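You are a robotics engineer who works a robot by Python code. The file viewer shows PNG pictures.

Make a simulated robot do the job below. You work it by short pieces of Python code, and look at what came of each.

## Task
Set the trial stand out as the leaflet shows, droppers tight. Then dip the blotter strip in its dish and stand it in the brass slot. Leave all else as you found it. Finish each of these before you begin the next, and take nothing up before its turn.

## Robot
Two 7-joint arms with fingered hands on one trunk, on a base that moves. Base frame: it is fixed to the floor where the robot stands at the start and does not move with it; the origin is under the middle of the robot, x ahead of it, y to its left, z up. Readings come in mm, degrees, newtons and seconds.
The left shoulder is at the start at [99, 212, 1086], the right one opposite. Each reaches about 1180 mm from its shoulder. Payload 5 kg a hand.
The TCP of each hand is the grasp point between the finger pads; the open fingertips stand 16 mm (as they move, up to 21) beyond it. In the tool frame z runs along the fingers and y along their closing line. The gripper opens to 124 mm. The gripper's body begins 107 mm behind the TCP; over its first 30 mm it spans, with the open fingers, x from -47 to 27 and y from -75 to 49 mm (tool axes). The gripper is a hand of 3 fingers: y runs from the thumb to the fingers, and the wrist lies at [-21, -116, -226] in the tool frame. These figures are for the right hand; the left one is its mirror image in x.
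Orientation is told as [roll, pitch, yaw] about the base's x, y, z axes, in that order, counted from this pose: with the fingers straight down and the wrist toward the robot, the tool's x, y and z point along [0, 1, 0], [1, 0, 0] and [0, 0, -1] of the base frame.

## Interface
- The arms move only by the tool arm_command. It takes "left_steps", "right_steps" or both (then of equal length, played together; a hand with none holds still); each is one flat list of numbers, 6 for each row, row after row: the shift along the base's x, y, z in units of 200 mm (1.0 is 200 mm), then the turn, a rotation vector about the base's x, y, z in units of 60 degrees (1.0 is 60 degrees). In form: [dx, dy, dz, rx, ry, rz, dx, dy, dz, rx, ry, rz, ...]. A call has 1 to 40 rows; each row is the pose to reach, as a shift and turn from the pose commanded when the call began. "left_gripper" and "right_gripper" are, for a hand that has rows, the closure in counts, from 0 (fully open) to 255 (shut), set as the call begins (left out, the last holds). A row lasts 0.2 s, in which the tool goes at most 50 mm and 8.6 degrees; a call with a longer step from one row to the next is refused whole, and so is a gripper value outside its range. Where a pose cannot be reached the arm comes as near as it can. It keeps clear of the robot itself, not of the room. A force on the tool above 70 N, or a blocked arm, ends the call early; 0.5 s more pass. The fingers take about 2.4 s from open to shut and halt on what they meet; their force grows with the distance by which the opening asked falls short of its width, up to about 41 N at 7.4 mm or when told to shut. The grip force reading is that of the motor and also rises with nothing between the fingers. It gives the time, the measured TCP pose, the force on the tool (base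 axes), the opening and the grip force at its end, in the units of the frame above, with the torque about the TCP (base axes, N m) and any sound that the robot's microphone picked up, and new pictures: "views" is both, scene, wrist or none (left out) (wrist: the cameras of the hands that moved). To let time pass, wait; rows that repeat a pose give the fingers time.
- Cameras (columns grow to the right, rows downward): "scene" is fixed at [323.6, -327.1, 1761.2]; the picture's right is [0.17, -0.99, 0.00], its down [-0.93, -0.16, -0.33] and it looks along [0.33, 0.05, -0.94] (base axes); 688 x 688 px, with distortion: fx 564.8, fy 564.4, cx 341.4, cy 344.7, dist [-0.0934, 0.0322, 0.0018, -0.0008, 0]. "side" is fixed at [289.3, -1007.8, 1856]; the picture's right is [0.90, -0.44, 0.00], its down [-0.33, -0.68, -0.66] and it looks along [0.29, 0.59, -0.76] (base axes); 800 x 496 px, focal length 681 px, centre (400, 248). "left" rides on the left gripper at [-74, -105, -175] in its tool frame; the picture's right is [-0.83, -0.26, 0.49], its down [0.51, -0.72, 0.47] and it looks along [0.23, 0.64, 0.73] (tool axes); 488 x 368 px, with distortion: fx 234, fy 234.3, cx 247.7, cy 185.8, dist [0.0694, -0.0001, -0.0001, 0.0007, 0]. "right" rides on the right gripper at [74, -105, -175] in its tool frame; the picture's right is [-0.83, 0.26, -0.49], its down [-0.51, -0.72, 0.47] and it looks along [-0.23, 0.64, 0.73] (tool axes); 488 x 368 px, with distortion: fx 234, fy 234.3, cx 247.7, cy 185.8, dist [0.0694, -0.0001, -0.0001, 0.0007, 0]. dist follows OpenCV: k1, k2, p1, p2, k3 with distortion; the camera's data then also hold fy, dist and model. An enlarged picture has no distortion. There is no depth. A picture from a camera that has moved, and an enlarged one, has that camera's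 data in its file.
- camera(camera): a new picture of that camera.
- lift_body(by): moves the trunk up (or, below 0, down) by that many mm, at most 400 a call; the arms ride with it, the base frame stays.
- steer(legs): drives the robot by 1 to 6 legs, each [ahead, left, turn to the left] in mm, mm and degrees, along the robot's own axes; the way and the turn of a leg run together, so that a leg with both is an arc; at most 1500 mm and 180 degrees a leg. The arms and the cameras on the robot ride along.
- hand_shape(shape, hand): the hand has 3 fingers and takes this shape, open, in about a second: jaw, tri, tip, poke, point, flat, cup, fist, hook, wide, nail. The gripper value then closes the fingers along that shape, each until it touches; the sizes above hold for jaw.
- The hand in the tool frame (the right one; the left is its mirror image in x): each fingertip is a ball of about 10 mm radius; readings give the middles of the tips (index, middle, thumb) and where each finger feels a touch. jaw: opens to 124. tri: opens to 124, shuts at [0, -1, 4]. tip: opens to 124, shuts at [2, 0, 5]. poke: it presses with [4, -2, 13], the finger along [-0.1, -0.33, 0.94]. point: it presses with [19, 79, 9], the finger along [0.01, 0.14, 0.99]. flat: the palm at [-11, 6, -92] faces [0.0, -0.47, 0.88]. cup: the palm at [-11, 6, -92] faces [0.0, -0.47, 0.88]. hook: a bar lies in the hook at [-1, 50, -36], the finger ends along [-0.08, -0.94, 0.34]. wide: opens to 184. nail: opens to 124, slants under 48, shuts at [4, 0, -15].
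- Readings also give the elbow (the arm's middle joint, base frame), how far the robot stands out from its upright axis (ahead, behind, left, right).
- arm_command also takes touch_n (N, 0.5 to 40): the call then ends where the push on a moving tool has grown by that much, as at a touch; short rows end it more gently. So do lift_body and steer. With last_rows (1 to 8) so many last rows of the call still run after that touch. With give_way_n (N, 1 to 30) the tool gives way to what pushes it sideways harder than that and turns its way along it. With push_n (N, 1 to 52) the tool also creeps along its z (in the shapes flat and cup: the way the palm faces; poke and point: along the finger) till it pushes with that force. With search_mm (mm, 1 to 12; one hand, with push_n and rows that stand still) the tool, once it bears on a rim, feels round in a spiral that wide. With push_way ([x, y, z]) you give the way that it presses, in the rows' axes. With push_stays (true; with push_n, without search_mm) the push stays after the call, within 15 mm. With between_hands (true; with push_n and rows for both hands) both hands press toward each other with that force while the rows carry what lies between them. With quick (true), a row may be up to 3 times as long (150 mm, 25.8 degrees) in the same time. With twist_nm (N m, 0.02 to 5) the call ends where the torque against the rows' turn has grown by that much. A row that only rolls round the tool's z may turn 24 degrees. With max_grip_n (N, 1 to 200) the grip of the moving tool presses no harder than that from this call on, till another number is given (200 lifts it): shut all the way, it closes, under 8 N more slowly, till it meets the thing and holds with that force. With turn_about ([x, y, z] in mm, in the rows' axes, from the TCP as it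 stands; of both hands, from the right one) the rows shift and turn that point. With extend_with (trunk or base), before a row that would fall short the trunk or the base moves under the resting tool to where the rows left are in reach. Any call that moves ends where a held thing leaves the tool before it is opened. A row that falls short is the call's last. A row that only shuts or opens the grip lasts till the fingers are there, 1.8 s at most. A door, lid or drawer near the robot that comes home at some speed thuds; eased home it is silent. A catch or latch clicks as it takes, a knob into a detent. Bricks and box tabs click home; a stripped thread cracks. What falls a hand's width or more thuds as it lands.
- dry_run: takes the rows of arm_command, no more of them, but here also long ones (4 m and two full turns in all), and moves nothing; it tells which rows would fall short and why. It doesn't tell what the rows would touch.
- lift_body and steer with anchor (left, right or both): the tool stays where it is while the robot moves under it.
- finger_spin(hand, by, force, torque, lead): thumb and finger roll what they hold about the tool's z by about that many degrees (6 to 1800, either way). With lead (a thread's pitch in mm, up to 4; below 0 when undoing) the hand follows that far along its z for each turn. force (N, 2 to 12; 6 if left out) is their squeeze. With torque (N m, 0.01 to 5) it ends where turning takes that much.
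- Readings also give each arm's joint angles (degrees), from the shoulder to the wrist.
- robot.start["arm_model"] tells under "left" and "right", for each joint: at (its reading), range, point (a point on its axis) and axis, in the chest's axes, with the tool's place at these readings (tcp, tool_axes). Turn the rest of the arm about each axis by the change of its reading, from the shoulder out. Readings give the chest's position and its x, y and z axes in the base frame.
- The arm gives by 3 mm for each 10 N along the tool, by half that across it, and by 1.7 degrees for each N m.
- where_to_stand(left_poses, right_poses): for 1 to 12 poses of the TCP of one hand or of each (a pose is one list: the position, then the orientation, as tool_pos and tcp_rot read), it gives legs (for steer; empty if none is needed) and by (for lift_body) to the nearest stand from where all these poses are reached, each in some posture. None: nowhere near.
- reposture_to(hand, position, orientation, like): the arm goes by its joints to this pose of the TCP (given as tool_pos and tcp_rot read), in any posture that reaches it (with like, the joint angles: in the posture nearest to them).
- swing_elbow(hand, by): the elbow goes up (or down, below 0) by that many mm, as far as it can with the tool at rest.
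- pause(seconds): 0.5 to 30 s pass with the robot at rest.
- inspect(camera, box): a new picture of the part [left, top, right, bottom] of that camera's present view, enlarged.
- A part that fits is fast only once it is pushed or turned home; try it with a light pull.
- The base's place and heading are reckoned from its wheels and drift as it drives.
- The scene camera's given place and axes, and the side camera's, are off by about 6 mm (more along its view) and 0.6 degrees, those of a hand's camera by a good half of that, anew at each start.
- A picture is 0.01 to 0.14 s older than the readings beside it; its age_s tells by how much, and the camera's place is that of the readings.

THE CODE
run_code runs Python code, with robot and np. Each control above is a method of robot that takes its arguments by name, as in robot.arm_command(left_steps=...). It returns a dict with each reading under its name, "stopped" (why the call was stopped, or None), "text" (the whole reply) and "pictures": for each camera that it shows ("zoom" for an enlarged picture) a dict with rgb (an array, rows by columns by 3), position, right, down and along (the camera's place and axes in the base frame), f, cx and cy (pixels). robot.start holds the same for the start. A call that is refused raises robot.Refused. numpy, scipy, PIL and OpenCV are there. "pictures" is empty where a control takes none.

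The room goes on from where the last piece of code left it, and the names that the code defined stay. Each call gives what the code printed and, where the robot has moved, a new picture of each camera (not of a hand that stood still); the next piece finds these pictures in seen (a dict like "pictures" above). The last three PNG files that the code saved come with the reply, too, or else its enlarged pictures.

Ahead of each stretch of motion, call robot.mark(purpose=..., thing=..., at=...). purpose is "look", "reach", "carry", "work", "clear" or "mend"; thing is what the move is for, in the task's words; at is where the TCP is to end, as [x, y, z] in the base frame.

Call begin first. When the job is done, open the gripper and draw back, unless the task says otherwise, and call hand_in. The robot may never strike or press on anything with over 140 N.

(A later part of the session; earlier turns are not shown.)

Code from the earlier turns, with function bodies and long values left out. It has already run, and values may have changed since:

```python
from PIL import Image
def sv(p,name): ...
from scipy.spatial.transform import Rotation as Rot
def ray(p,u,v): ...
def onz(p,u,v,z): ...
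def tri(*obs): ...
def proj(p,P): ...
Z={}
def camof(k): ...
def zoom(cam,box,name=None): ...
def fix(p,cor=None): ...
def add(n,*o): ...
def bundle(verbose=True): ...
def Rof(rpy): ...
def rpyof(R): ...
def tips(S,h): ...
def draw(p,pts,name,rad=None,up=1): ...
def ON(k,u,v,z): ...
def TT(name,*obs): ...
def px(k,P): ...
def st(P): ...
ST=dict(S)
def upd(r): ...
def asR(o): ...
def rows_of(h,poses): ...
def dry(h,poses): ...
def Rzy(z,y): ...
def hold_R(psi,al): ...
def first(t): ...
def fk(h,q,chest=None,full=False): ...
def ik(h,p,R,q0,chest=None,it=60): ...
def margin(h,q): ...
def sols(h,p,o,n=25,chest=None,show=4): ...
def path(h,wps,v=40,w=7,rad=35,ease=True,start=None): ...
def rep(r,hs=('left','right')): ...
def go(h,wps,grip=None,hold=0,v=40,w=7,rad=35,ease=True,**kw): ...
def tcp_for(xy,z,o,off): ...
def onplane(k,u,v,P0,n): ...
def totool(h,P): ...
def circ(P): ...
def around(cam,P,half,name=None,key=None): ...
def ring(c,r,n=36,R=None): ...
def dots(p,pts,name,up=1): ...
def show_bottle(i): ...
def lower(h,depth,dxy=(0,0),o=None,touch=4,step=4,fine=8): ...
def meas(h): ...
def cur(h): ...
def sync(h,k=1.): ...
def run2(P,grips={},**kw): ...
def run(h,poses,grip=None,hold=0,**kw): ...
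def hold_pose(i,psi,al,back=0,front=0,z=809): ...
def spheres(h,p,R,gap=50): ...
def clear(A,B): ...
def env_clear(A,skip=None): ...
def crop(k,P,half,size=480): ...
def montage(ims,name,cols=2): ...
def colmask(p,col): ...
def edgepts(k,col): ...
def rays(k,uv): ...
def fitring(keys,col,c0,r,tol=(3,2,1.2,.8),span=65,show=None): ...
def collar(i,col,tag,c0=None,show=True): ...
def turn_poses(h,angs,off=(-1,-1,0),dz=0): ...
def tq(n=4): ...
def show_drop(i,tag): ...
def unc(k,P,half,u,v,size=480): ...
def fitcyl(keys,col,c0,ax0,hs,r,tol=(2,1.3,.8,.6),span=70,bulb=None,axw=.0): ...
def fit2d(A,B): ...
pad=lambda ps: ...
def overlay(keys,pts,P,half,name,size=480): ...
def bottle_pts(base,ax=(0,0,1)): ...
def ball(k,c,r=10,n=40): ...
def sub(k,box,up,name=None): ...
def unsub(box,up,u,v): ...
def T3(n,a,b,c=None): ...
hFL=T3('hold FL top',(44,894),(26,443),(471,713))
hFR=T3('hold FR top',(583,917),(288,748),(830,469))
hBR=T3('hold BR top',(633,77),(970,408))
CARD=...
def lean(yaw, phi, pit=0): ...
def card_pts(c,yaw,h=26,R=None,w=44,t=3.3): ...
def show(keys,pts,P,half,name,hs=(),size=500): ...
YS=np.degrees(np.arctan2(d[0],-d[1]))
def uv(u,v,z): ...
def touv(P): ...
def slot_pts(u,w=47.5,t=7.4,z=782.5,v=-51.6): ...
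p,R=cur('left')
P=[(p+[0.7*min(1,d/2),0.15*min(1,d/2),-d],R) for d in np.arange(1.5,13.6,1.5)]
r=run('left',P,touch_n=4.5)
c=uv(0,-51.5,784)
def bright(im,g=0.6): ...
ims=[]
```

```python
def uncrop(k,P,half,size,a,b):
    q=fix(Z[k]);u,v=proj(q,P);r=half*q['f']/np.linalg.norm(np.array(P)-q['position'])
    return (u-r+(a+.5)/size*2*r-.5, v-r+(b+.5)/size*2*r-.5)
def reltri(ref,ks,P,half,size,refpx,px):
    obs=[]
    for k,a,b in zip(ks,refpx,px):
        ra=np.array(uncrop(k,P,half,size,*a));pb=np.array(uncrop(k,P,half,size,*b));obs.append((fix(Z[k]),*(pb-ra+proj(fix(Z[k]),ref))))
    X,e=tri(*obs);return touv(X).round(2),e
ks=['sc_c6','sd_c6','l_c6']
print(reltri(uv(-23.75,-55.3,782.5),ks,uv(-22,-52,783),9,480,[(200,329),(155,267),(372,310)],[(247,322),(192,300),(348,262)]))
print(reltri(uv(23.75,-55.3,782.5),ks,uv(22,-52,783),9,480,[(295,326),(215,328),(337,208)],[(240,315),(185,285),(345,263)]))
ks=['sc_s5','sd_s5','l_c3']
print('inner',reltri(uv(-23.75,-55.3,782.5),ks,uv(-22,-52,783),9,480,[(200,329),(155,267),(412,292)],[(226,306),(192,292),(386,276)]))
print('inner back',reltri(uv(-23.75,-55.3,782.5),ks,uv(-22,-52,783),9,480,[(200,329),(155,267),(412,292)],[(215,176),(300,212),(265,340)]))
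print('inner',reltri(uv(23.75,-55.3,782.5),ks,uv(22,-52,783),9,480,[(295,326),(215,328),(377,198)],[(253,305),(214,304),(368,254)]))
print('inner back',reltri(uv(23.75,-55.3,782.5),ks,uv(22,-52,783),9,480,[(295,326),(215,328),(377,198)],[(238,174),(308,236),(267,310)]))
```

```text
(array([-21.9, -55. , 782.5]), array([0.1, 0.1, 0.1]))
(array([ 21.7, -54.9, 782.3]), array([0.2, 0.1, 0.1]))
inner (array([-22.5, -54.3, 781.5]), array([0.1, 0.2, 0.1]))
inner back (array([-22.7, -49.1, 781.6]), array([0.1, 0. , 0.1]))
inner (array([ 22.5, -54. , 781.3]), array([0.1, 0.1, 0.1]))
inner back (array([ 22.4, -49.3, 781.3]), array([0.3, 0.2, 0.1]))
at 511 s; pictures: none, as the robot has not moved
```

```python
p,R=cur('left')
ua=uv(1,0,0)-uv(0,0,0);va=uv(0,1,0)-uv(0,0,0)
Q=Rot.from_rotvec(ua*np.radians(3)).as_matrix();print(Q@[0,0,-1])
robot.mark(purpose='mend',thing='CEDAR card',at=[float(p[0]),float(p[1]),804.])
r=run('left',[(p+[0,0,2.0],R),(p+[0,0,2.5]-va*0.2,Q@R)])
c=uv(0,-51.5,784)
for cam,k in [('side','sd_c7'),('scene','sc_c7'),('left','l_c7')]: around(cam,c,34,None,k)
ims=[]
for u in (-22,22):
    for k in ['sc_c7','sd_c7','l_c7']: ims.append(bright(crop(k,uv(u,-52,783),9,480)))
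montage(ims,'a.png',3)
```

```text
[ 0.1  0.  -1. ]
t 512.3 stopped: None
left [658.8, -461.5, 817.3] [2.8, -0.4, -76.1] F [-0.8, 0.2, -0.1] T [-0.01, -0.01, 0.0] gap 38.7 gf 10.2 
   tips [[-0.4, 27.1, 4.7], [13.3, -1.9, -72.4], [-0.6, -31.1, 3.2]] q [121.0, -10.6, -91.8, 73.3, 77.1, -51.3, 10.2]
  > left_touch: [[-1.0, 20.8, 4.7], -, [-1.6, -22.6, 4.1]]
  > left joints allow a turn about the tool's z of: [50.0, -80.0]
   est left [ 658.9 -461.7  816.7]
at 513 s; pictures: scene, side, a.png
```

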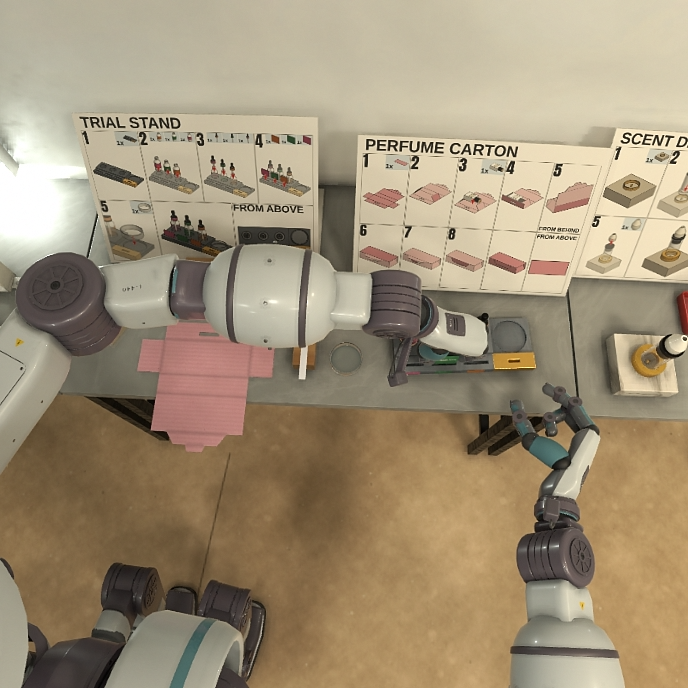

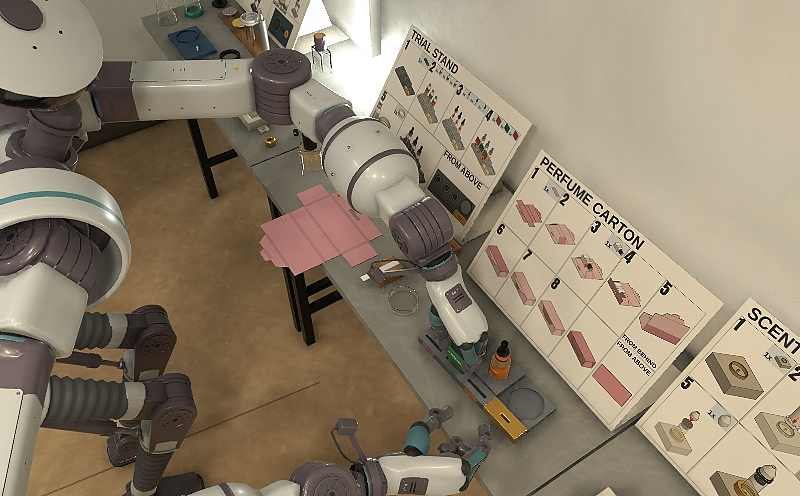

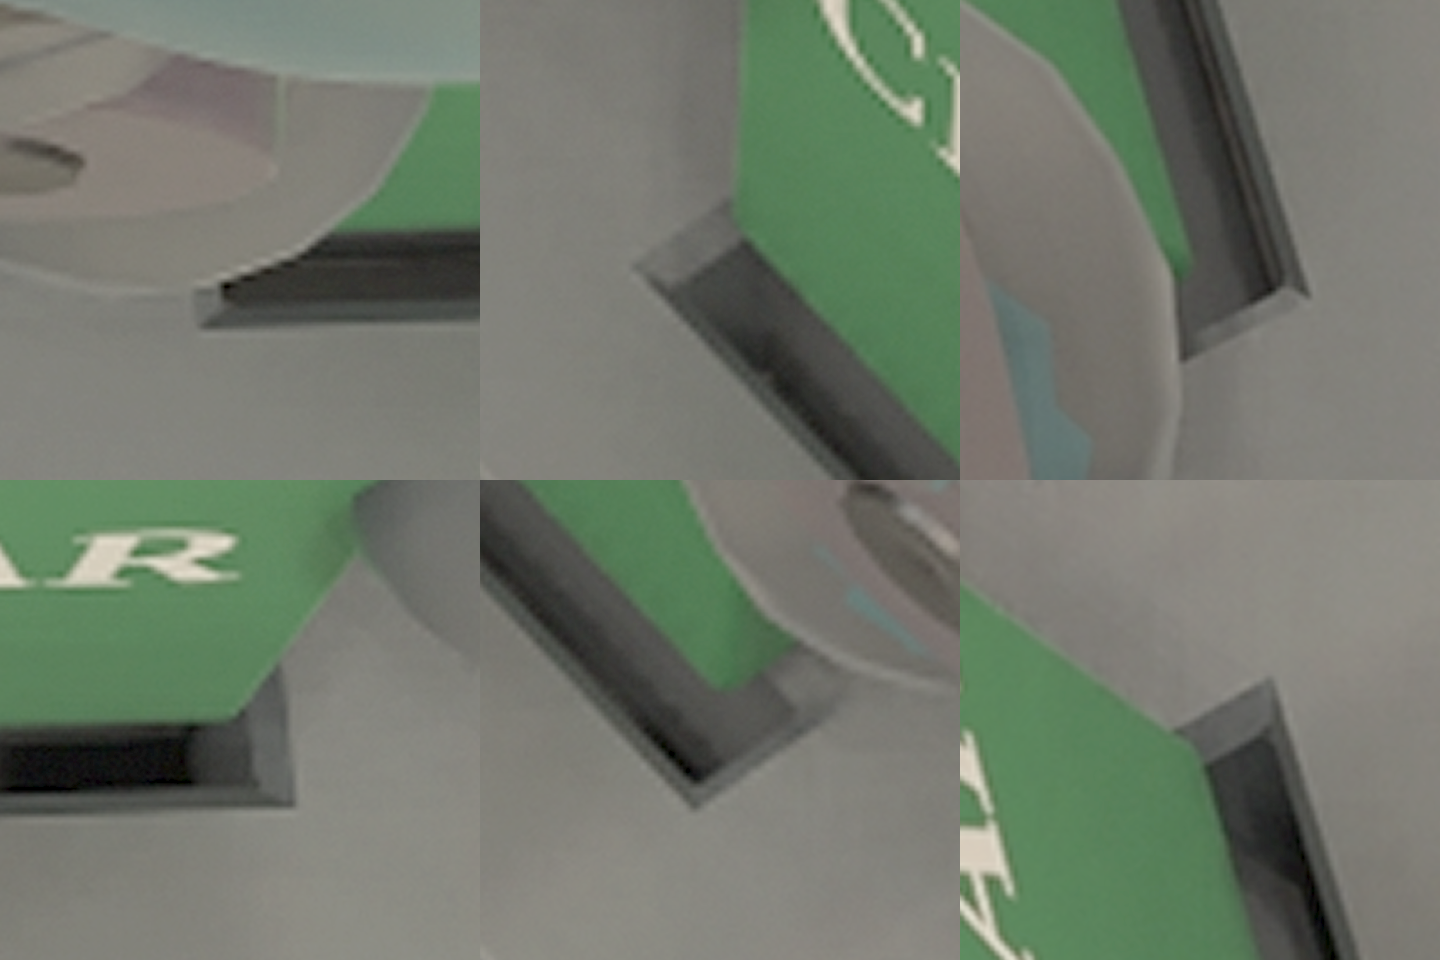

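```python
ks=['sc_c7','sd_c7','l_c7']
print(reltri(uv(-23.75,-55.3,782.5),ks[1:],uv(-22,-52,783),9,480,[(153,266),(351,299)],[(252,228),(232,270)]))
print(reltri(uv(23.75,-55.3,782.5),ks,uv(22,-52,783),9,480,[(295,326),(215,328),(311,196)],[(232,238),(240,216),(233,268)]))
```

```text
(array([-21.8, -52.2, 784.7]), array([0.1, 0.1]))
(array([ 21.5, -52.3, 784.3]), array([0.1, 0. , 0.1]))
at 513 s; pictures: none, as the robot has not moved
```

```python
p,R=cur('left')
robot.mark(purpose='carry',thing='CEDAR card',at=[float(p[0]),float(p[1]),805.])
P=[(p-va*0.8+[0,0,-d],R) for d in [0.8]+list(np.arange(2,15.1,1.5))]
r=run('left',P,touch_n=3.5)
c=uv(0,-51.5,784)
for cam,k in [('side','sd_c7'),('scene','sc_c7'),('left','l_c7')]: around(cam,c,40,None,k)
ims=[]
for u in (-22,22):
    for k in ['sc_c7','sd_c7','l_c7']: ims.append(bright(crop(k,uv(u,-52,783),9,480)))
montage(ims,'a.png',3)
```

```text
t 515.8 stopped: None
left [656.9, -462.6, 803.1] [3.2, 0.1, -76.0] F [0.0, -0.9, 0.7] T [-0.03, -0.01, 0.0] gap 38.7 gf 10.1 
   tips [[-0.4, 27.1, 4.7], [13.3, -1.9, -72.4], [-0.6, -31.1, 3.2]] q [120.2, -10.8, -92.5, 73.2, 75.9, -51.0, 10.6]
  > left_touch: [[-1.1, 21.1, 5.4], -, [-0.4, -23.7, 4.3]]
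  > left joints allow a turn about the tool's z of: [50.0, -80.0]
   est left [ 657.7 -462.1  802.8]
at 517 s; pictures: scene, left, side, a.png
```

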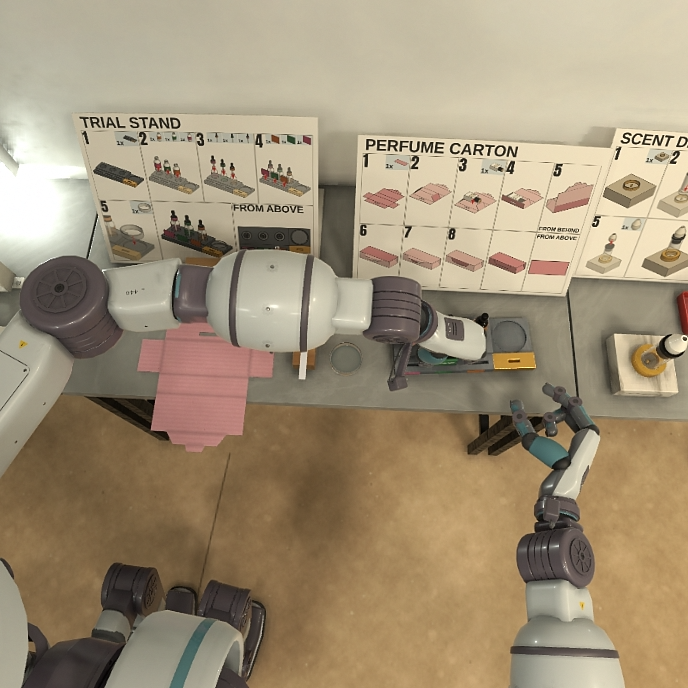

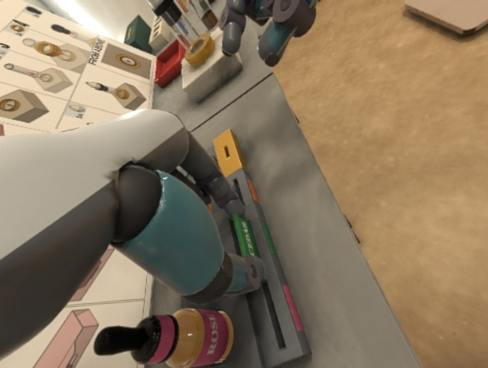

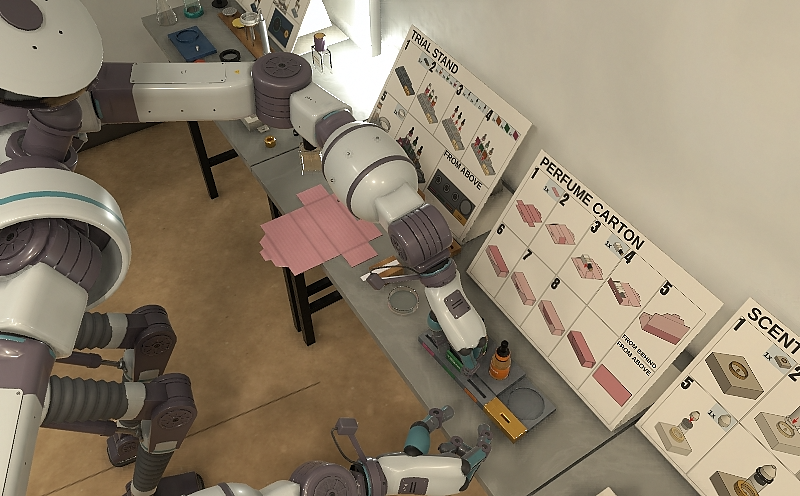

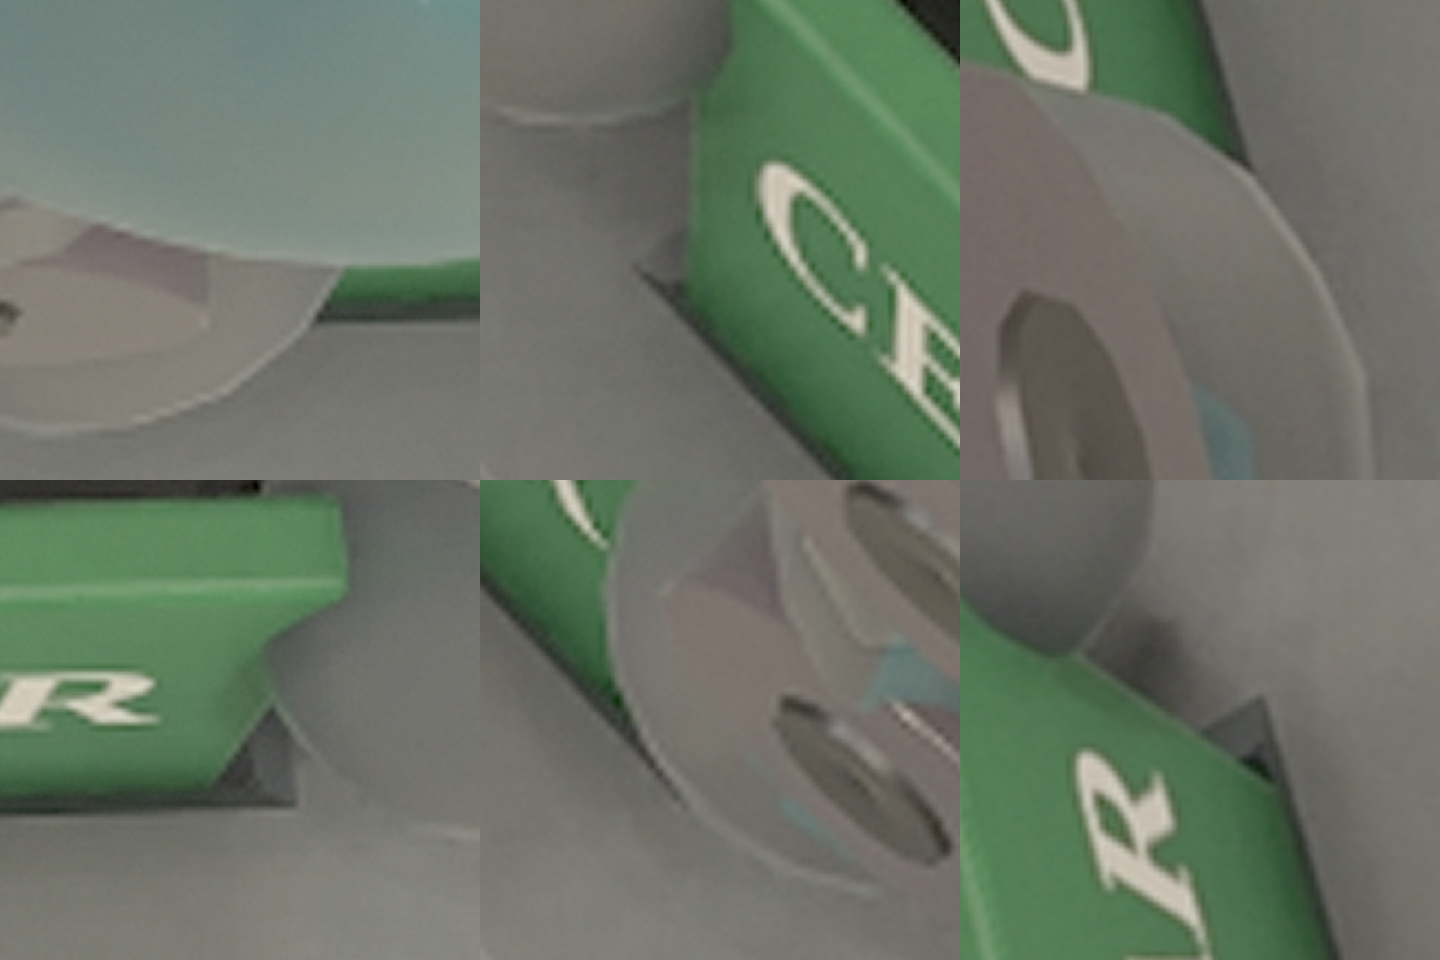

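```python
M=[uv(u,0,851.6) for u in (-60,0,60)]
def env2(A):
    out=[]
    for i in range(3):
        z=A[:,2];rr=np.linalg.norm(A[:,:2]-M[i][:2],axis=1);best=np.full(len(A),1e9)
        for zz in np.arange(788,884,1.):
            rad=16.7 if zz<825 else (16.7-(zz-825)*0.55 if zz<838 else (12.7 if zz<854 else 6))
            best=np.minimum(best,np.hypot(np.maximum(0,rr-rad),z-zz)-A[:,3])
        out.append(best.min())
    return np.round(out,1),round((A[:,2]-A[:,3]).min(),1)
for phi in (25,35,40,45):
  for d in (6,9,12):
    o=lean(YS,phi);pin=uv(-60-d,-51.7,805-7);tcp=pin-o@[-1,0,4.3]
    print(phi,d,env2(spheres('left',tcp,o,3)),env2(spheres('left',tcp,o,12))[0],env2(spheres('left',tcp+[0,0,14],o,3))[0])
```

```text
25 6 (array([ -0.5,  51.6, 107.3]), np.float64(787.8)) [ -2.2  49.9 106. ] [  1.2  51.6 107.3]
25 9 (array([  1.6,  54.4, 110.2]), np.float64(787.8)) [  0.   52.6 108.9] [  3.8  54.4 110.2]
25 12 (array([  3.8,  57.2, 113.1]), np.float64(787.8)) [  2.4  55.4 111.8] [  6.6  57.2 113.1]
35 6 (array([  2.6,  52.4, 107.3]), np.float64(787.7)) [  0.8  50.2 106. ] [  5.3  52.4 107.3]
35 9 (array([  5.1,  55. , 110.2]), np.float64(787.7)) [  3.   52.8 108.9] [  7.1  55.  110.2]
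35 12 (array([  7.6,  57.6, 113. ]), np.float64(787.7)) [  5.3  55.5 111.8] [  9.1  57.6 113. ]
40 6 (array([  4.5,  52.4, 107.3]), np.float64(787.6)) [  2.   50.2 106. ] [  5.8  52.4 107.3]
40 9 (array([  6.7,  55. , 110.1]), np.float64(787.6)) [  4.3  52.8 108.8] [  7.8  55.  110.1]
40 12 (array([  9. ,  57.6, 113. ]), np.float64(787.6)) [  6.5  55.5 111.7] [  9.9  57.6 113. ]
45 6 (array([  5.8,  52.4, 107.2]), np.float64(787.5)) [  3.2  50.1 105.9] [  6.4  52.4 107.2]
45 9 (array([  7.9,  55. , 110.1]), np.float64(787.5)) [  5.2  52.8 108.8] [  8.5  55.  110.1]
45 12 (array([ 10.2,  57.6, 113. ]), np.float64(787.5)) [  7.1  55.4 111.7] [ 10.6  57.6 113. ]
at 517 s; pictures: none, as the robot has not moved
```

```python
oL=lean(7,40)
uh=np.array([np.sin(np.radians(7)),-np.cos(np.radians(7)),0]);vh=np.array([np.cos(np.radians(7)),np.sin(np.radians(7)),0])
pinR=CARD['rose']-uh*11.5+[0,0,-6.5];tR=pinR-oL@[-0.7,0,4.3]+[0.3,1.5,0]
p,R=cur('left')
P1=[(p,R)]+path('left',[(p+[-3,0,30],None)],v=12,ease=False)
P2=path('left',[(p+[-8,10,62],None),([650,-330,880],lean(-25,20)),(tR+[-6,0,62],oL),(tR+[0,0,22],None)],v=38,w=7.5,rad=[20,60,22,5],start=P1[-1])
print(len(P1),len(P2),first(dry('left',P1+P2)['text']))
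print(min(env2(spheres('left',*q,50))[0].min() for q in P1[1:]+P2))
oS=lean(YS,40);tS=uv(-71.5,-51.7,799)-oS@[-0.7,0,4.3]
T=path('left',[(tR,oL),(tR+[0,0,55],None),(tS+[0,0,50],oS),(tS,None)],v=150,w=25,ease=False,start=P2[-1])
d=dry('left',P1[-1:]+P2+T);print(len(T),d['text'][:600])
```

```text
4 16 every row is in reach
-3.5
3 every row is in reach
left fingertips at the last pose, as now bent (base frame): [[670.0, -389.0, 798.0], [628.0, -336.0, 848.0], [612.0, -400.0, 799.0]]
at 521 s; pictures: scene, side
```

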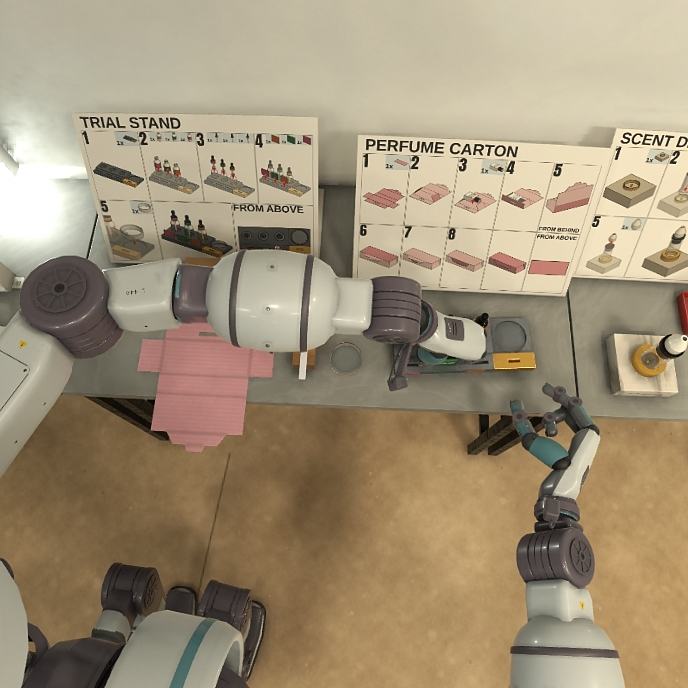

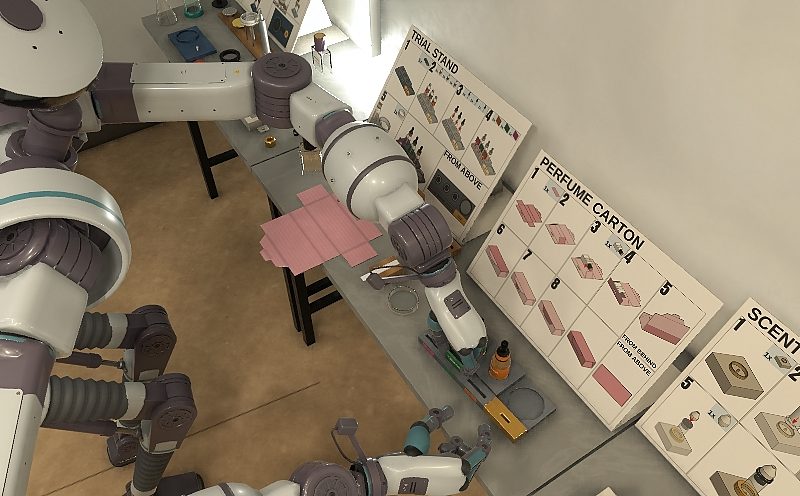

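```python
P2=path('left',[(p+[-14,8,68],None),([632,-335,895],lean(-28,18)),(tR+[-6,0,62],oL),(tR+[0,0,22],None)],v=40,w=7.5,rad=[20,60,22,5],start=P1[-1])
cl=[env2(spheres('left',*q,50))[0].min() for q in P1[1:]+P2];print(cl)
d=first(dry('left',P1+P2)['text']);print(len(P2),d)
if min(cl)>6 and 'every' in d:
    robot.mark(purpose='clear',thing='CEDAR card',at=[float(x) for x in P1[-1][0]])
    r=run('left',P1,grip=146)
    robot.mark(purpose='reach',thing='ROSE card',at=[float(x) for x in tR])
    P2=path('left',[(p+[-14,8,68],None),([632,-335,895],lean(-28,18)),(tR+[-6,0,62],oL),(tR+[0,0,22],None)],v=40,w=7.5,rad=[20,60,22,5])
    r=run('left',P2,grip=231)
    c=CARD['rose']+[0,10,5]
    for cam,k in [('side','sd_r1'),('scene','sc_r1'),('left','l_r1')]: around(cam,c,55,None,k)
    show(['sc_r1','sd_r1','l_r1'],card_pts(CARD['rose'],7),c,42,'c.png',['left'])
    around('side',uv(0,-51.7,795),60,None,'sd_s7');around('scene',uv(0,-51.7,795),60,None,'sc_s7')
    show(['sc_s7','sd_s7'],card_pts(uv(0,-51.7,805),YS,22)+slot_pts(0),uv(0,-51.7,795),45,'a.png')
    print(tips(ST,'left'))
```

```text
[np.float64(16.6), np.float64(18.8), np.float64(23.8), np.float64(28.4), np.float64(39.2), np.float64(34.1), np.float64(28.9), np.float64(29.6), np.float64(16.8), np.float64(13.5), np.float64(25.3), np.float64(47.3), np.float64(73.7), np.float64(104.2), np.float64(138.5), np.float64(163.1), np.float64(183.5), np.float64(185.4), np.float64(185.5)]
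16 every row is in reach
t 527.7 stopped: None
left [655.8, -461.5, 831.4] [3.3, 0.1, -76.0] F [-0.5, -0.4, 0.3] T [0.03, -0.01, -0.01] gap 52.5 gf 0.2 
   tips [[1.1, 35.4, 5.3], [13.4, -4.0, -56.8], [-0.9, -37.8, 3.5]] q [122.4, -10.7, -91.3, 73.9, 77.5, -52.6, 10.9]
  > left joints allow a turn about the tool's z of: [50.0, -80.0]
   est left [ 655.1 -461.9  832.4]
t 531.5 stopped: None
left [752.2, -175.8, 821.1] [-40.2, -0.1, 6.7] F [0.6, 0.3, -0.4] T [-0.01, -0.01, 0.01] gap 10.0 gf 0.0 
   tips [[-1.6, 15.9, 4.5], [13.4, -4.0, -56.8], [0.1, -17.3, 3.5]] q [105.9, 27.5, -82.3, 110.2, 31.4, -60.7, 111.3]
  > left joints allow a turn about the tool's z of: [360.0, -100.0]
   est left [ 751.8 -176.6  821.4]
[[ 768.5 -178.   818.7]
 [ 742.7 -129.7  855.8]
 [ 735.3 -180.   818.3]]
at 535 s; pictures: scene, left, side, c.png, a.png
```

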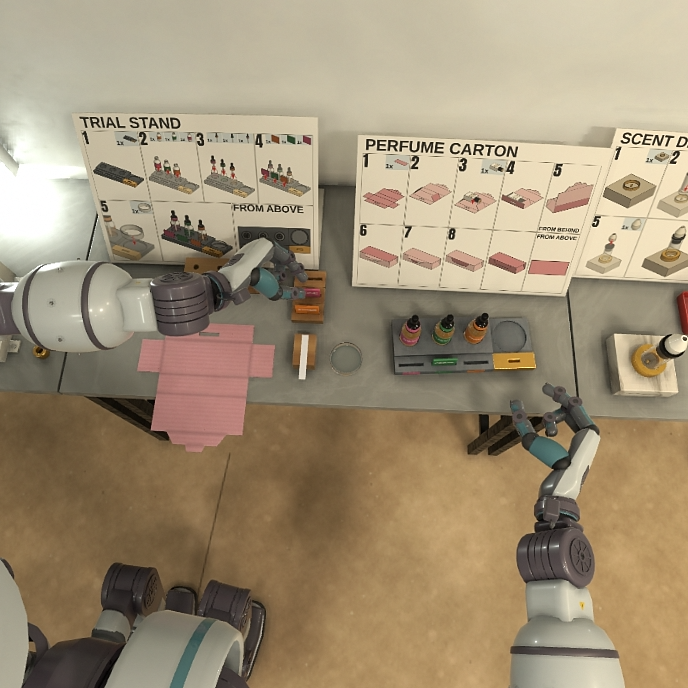

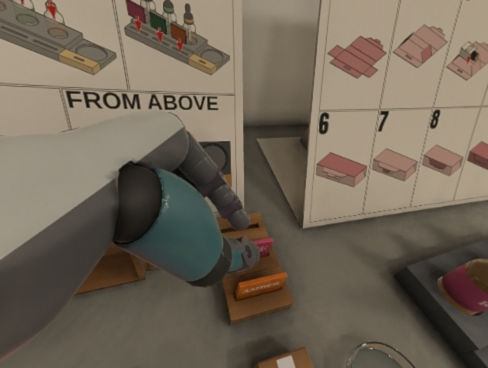

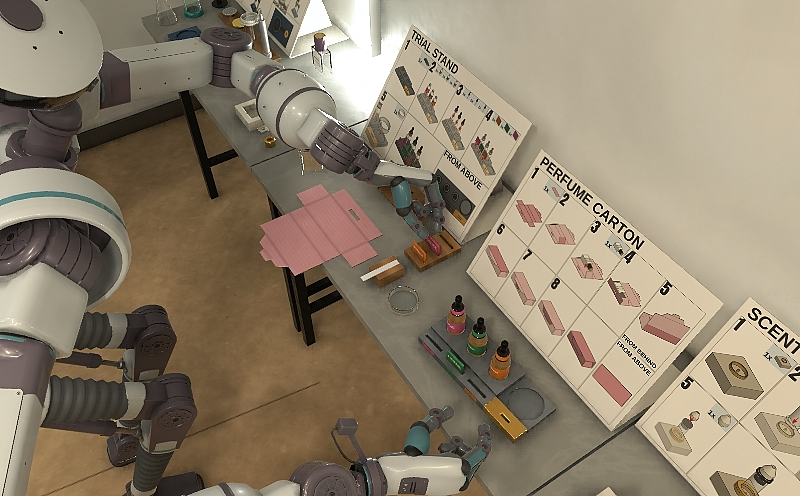

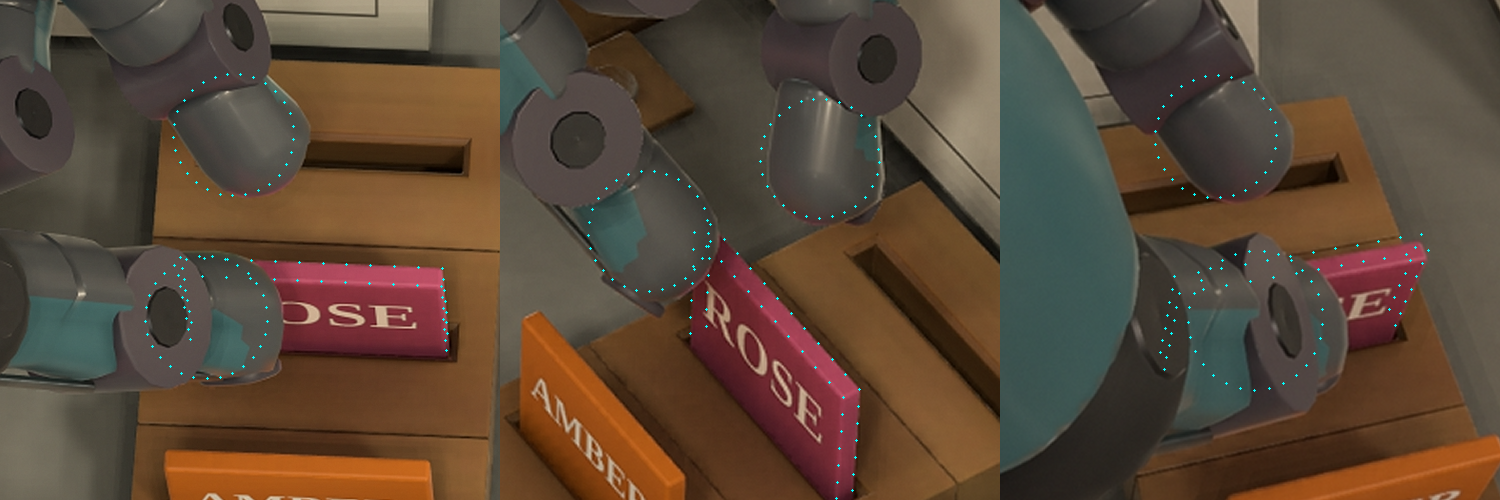

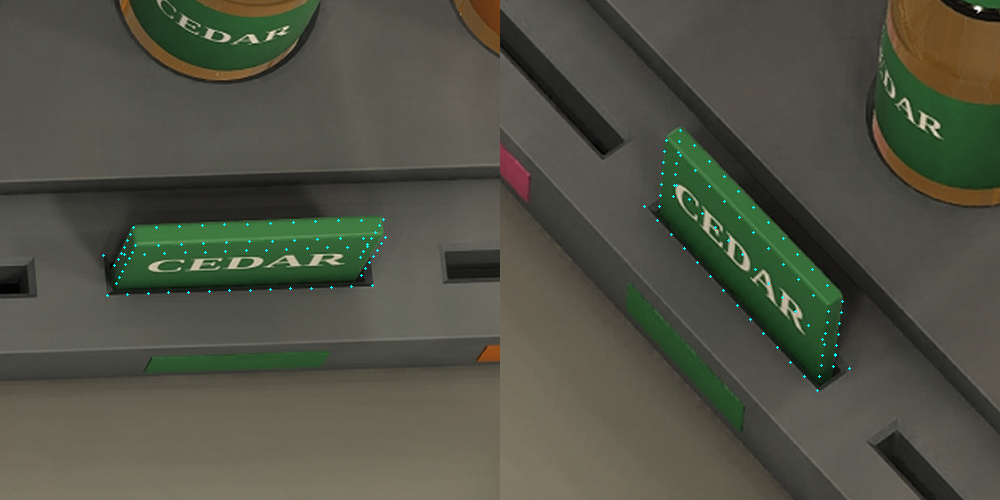

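```python
p,R=cur('left');tg=p+[0,0.3,-21.5]
robot.mark(purpose='reach',thing='ROSE card',at=[float(x) for x in tg])
r=go('left',[(tg,None)],v=8)
r=run('left',[cur('left')],grip=255,hold=1,max_grip_n=8)
c=CARD['rose']+[0,5,-5]
for cam,k in [('side','sd_r2'),('scene','sc_r2'),('left','l_r2')]: around(cam,c,55,None,k)
show(['sc_r2','sd_r2','l_r2'],card_pts(CARD['rose'],7),c,42,'c.png',['left'])
print(tips(ST,'left'))
```

```text
t 536.4 stopped: None
left [750.2, -177.0, 798.5] [-40.2, -0.2, 6.7] F [-0.3, 0.6, 0.9] T [0.04, 0.01, 0.03] gap 10.0 gf 0.0 
   tips [[-1.6, 15.9, 4.5], [13.4, -4.0, -56.8], [0.1, -17.3, 3.5]] q [104.3, 27.3, -83.0, 109.4, 29.2, -59.5, 111.8]
  > left joints allow a turn about the tool's z of: [360.0, -100.0]
   est left [ 751.3 -176.5  799.5]
t 537.7 stopped: None
left [749.8, -176.9, 798.0] [-40.0, -0.1, 6.7] F [0.1, 0.0, -0.1] T [0.02, -0.03, 0.02] gap 2.9 gf 7.4 
   tips [[-2.8, 10.1, 4.9], [12.9, -3.3, -62.4], [-0.6, -10.5, 2.6]] q [104.3, 27.3, -83.1, 109.4, 29.2, -59.6, 111.8]
  > left_mean force: [-0.11, 0.13, 0.08]
  > left_touch: [[-3.1, 3.0, 3.9], -, [0.3, -1.2, 2.7]]
  > right_mean force: [0.01, -0.07, -0.03]
  > left joints allow a turn about the tool's z of: [360.0, -100.0]
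   est left [ 750.9 -176.6  799. ]
[[ 760.5 -181.   796.1]
 [ 740.6 -127.6  837.5]
 [ 739.6 -180.2  796.4]]
at 539 s; pictures: scene, left, side, c.png
```

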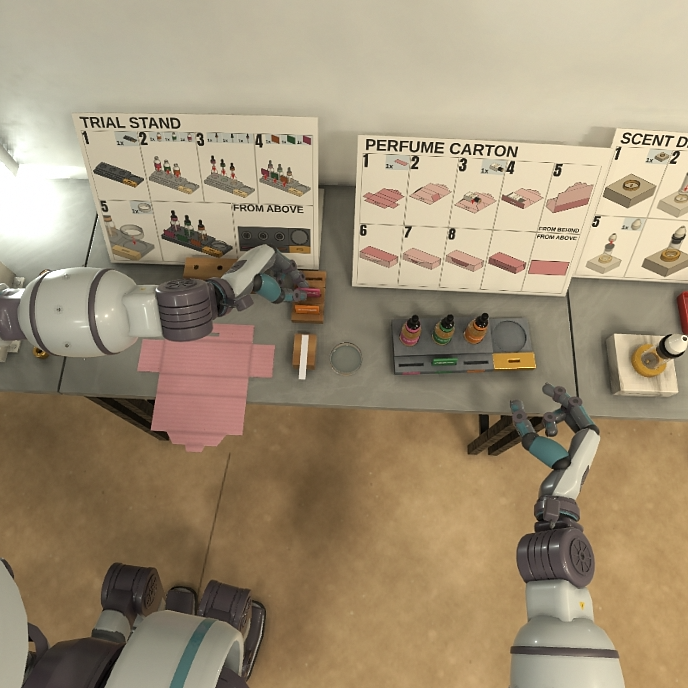

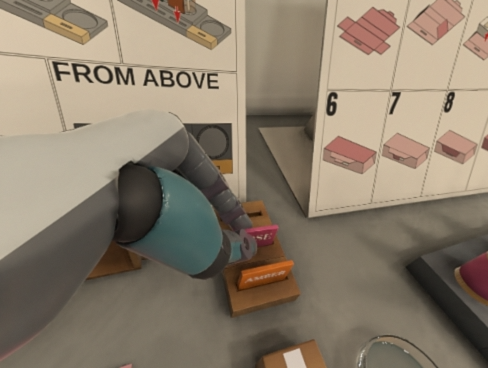

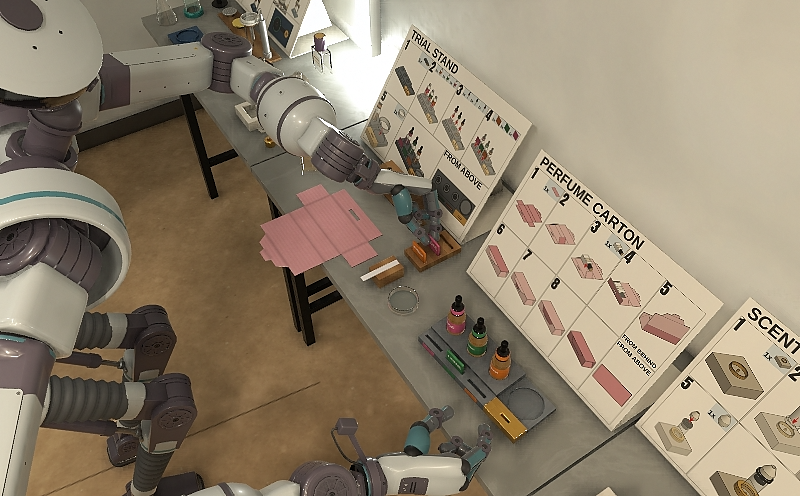

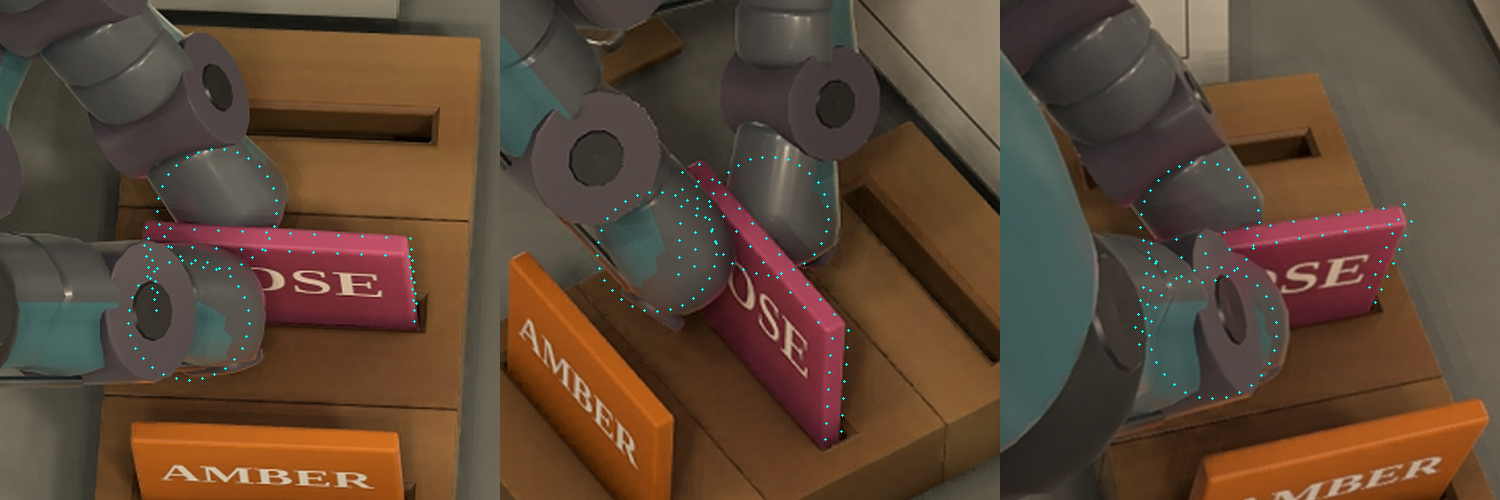

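```python
p,R=cur('left');pin=p+R@[-1.5,0.5,3.5]
def about(c,rv,dp,p,R):
    Q=Rot.from_rotvec(np.radians(np.array(rv,float))).as_matrix();return (c+Q@(p-c)+np.array(dp,float),Q@R)
robot.mark(purpose='carry',thing='ROSE card',at=[float(x) for x in tS])
P=[about(pin,[0,0,a],[0.5*min(1,z/3),0,z],p,R) for a,z in [(3,0.5),(6,3),(6,7),(6,13),(6,22),(6,34)]]
r=run('left',P)
c=CARD['rose']+[0,0,8]
for cam,k in [('side','sd_r3'),('scene','sc_r3'),('left','l_r3')]: around(cam,c,60,None,k)
show(['sc_r3','sd_r3','l_r3'],card_pts(CARD['rose']+[0,0,34],7,34.5)+[hFL,hFR,hBR],c,48,'c.png')
```

```text
t 540.4 stopped: None
left [751.1, -177.0, 834.7] [-40.1, 0.0, 13.1] F [0.1, 1.1, 0.4] T [0.01, 0.02, -0.03] gap 0.1 gf 7.8 
   tips [[-2.5, 9.0, 4.9], [13.2, -3.2, -70.3], [-0.6, -10.5, 2.6]] q [105.1, 25.7, -80.7, 111.4, 28.2, -68.1, 116.6]
  > left_touch: [[-2.3, 1.8, 4.7], -, [-0.7, -0.9, 3.9]]
  > left joints allow a turn about the tool's z of: [360.0, -90.0]
   est left [ 751.  -176.8  833.5]
at 541 s; pictures: scene, left, side, c.png
```

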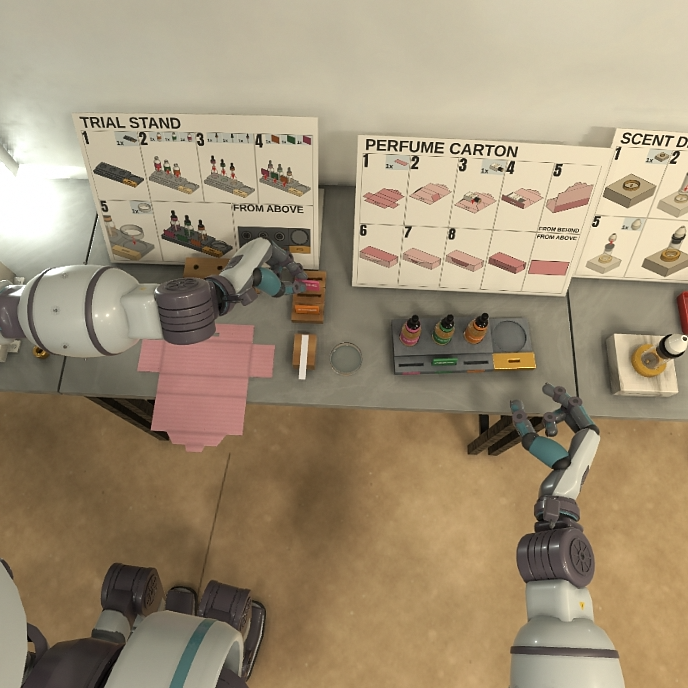

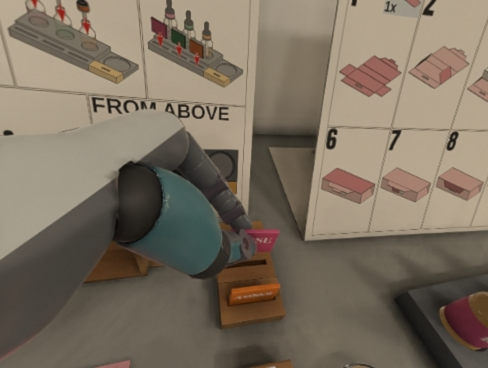

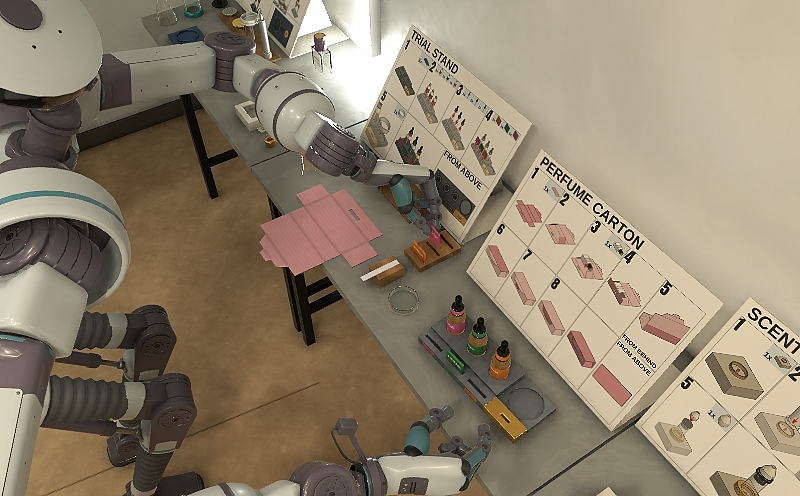

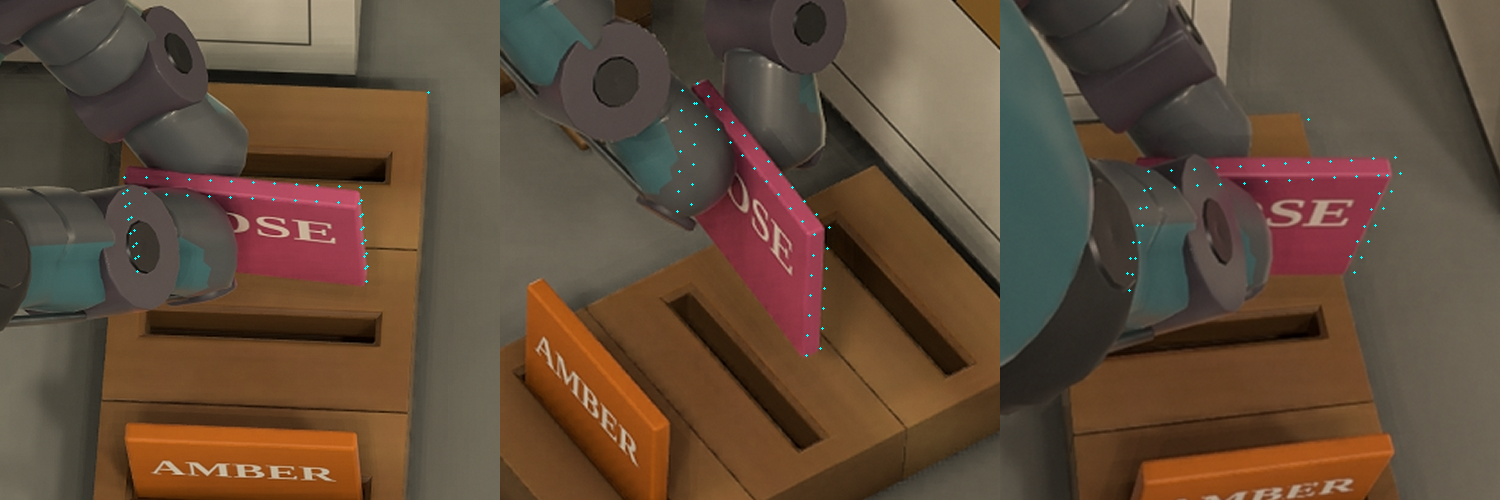

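```python
p,R=cur('left');ct=np.array([753.4,-192.8,838.0])
tgt=uv(-60,-51.7,822)
hov,oh=about(ct,[0,0,YS-3.4],tgt-ct,p,R)
P=path('left',[(p+[0,0,24],None),(hov+[-8,45,34],oh),(hov+[0,0,16],None),(hov,None)],v=34,rad=[18,25,10,5])
cl=[env2(spheres('left',*q,3))[0].min() for q in P];print(np.round(cl))
d=first(dry('left',P+[(hov-[0,0,17],oh)])['text']);print(len(P),d,hov,rpyof(oh))
if min(cl)>5 and 'every' in d:
    r=run('left',P)
def ends(u0,tag,cams=('scene','side','left'),z=784,half=10,name='a.png',du=22,v=-52):
    c=uv(u0,v,z);ks=[]
    for cam in cams:
        k={'scene':'sc_','side':'sd_','left':'l_','right':'r_'}[cam]+tag;around(cam,c+[0,0,12],46,None,k);ks.append(k)
    ims=[bright(crop(k,uv(u0+u,v,z),half,480)) for u in (-du,du) for k in ks];montage(ims,name,len(ks));return ks
ks=ends(-60,'r4')
show(ks,card_pts(tgt,YS,34.5)+slot_pts(-60),uv(-60,-52,800),40,'c.png')
```

```text
[192. 176. 148. 122.  98.  78.  61.  46.  27.  17.  15.]
11 every row is in reach [ 640.4 -389.7  817.5] [-40.1  -0.1  21.3]
t 548.2 stopped: None
left [640.6, -389.8, 818.7] [-40.2, -0.1, 21.2] F [0.1, -0.1, 0.2] T [-0.01, -0.02, 0.02] gap 0.1 gf 8.2 
   tips [[-3.3, 10.1, 5.3], [13.2, -3.2, -70.3], [0.1, -9.9, 4.8]] q [103.5, -2.7, -86.7, 102.5, 17.1, -90.4, 133.6]
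  > left_touch: [[-2.1, 3.4, 4.6], -, [-0.5, -1.0, 3.9]]
  > left joints allow a turn about the tool's z of: [360.0, -70.0]
   est left [ 640.5 -389.7  817.9]
at 549 s; pictures: scene, left, side, a.png, c.png
```

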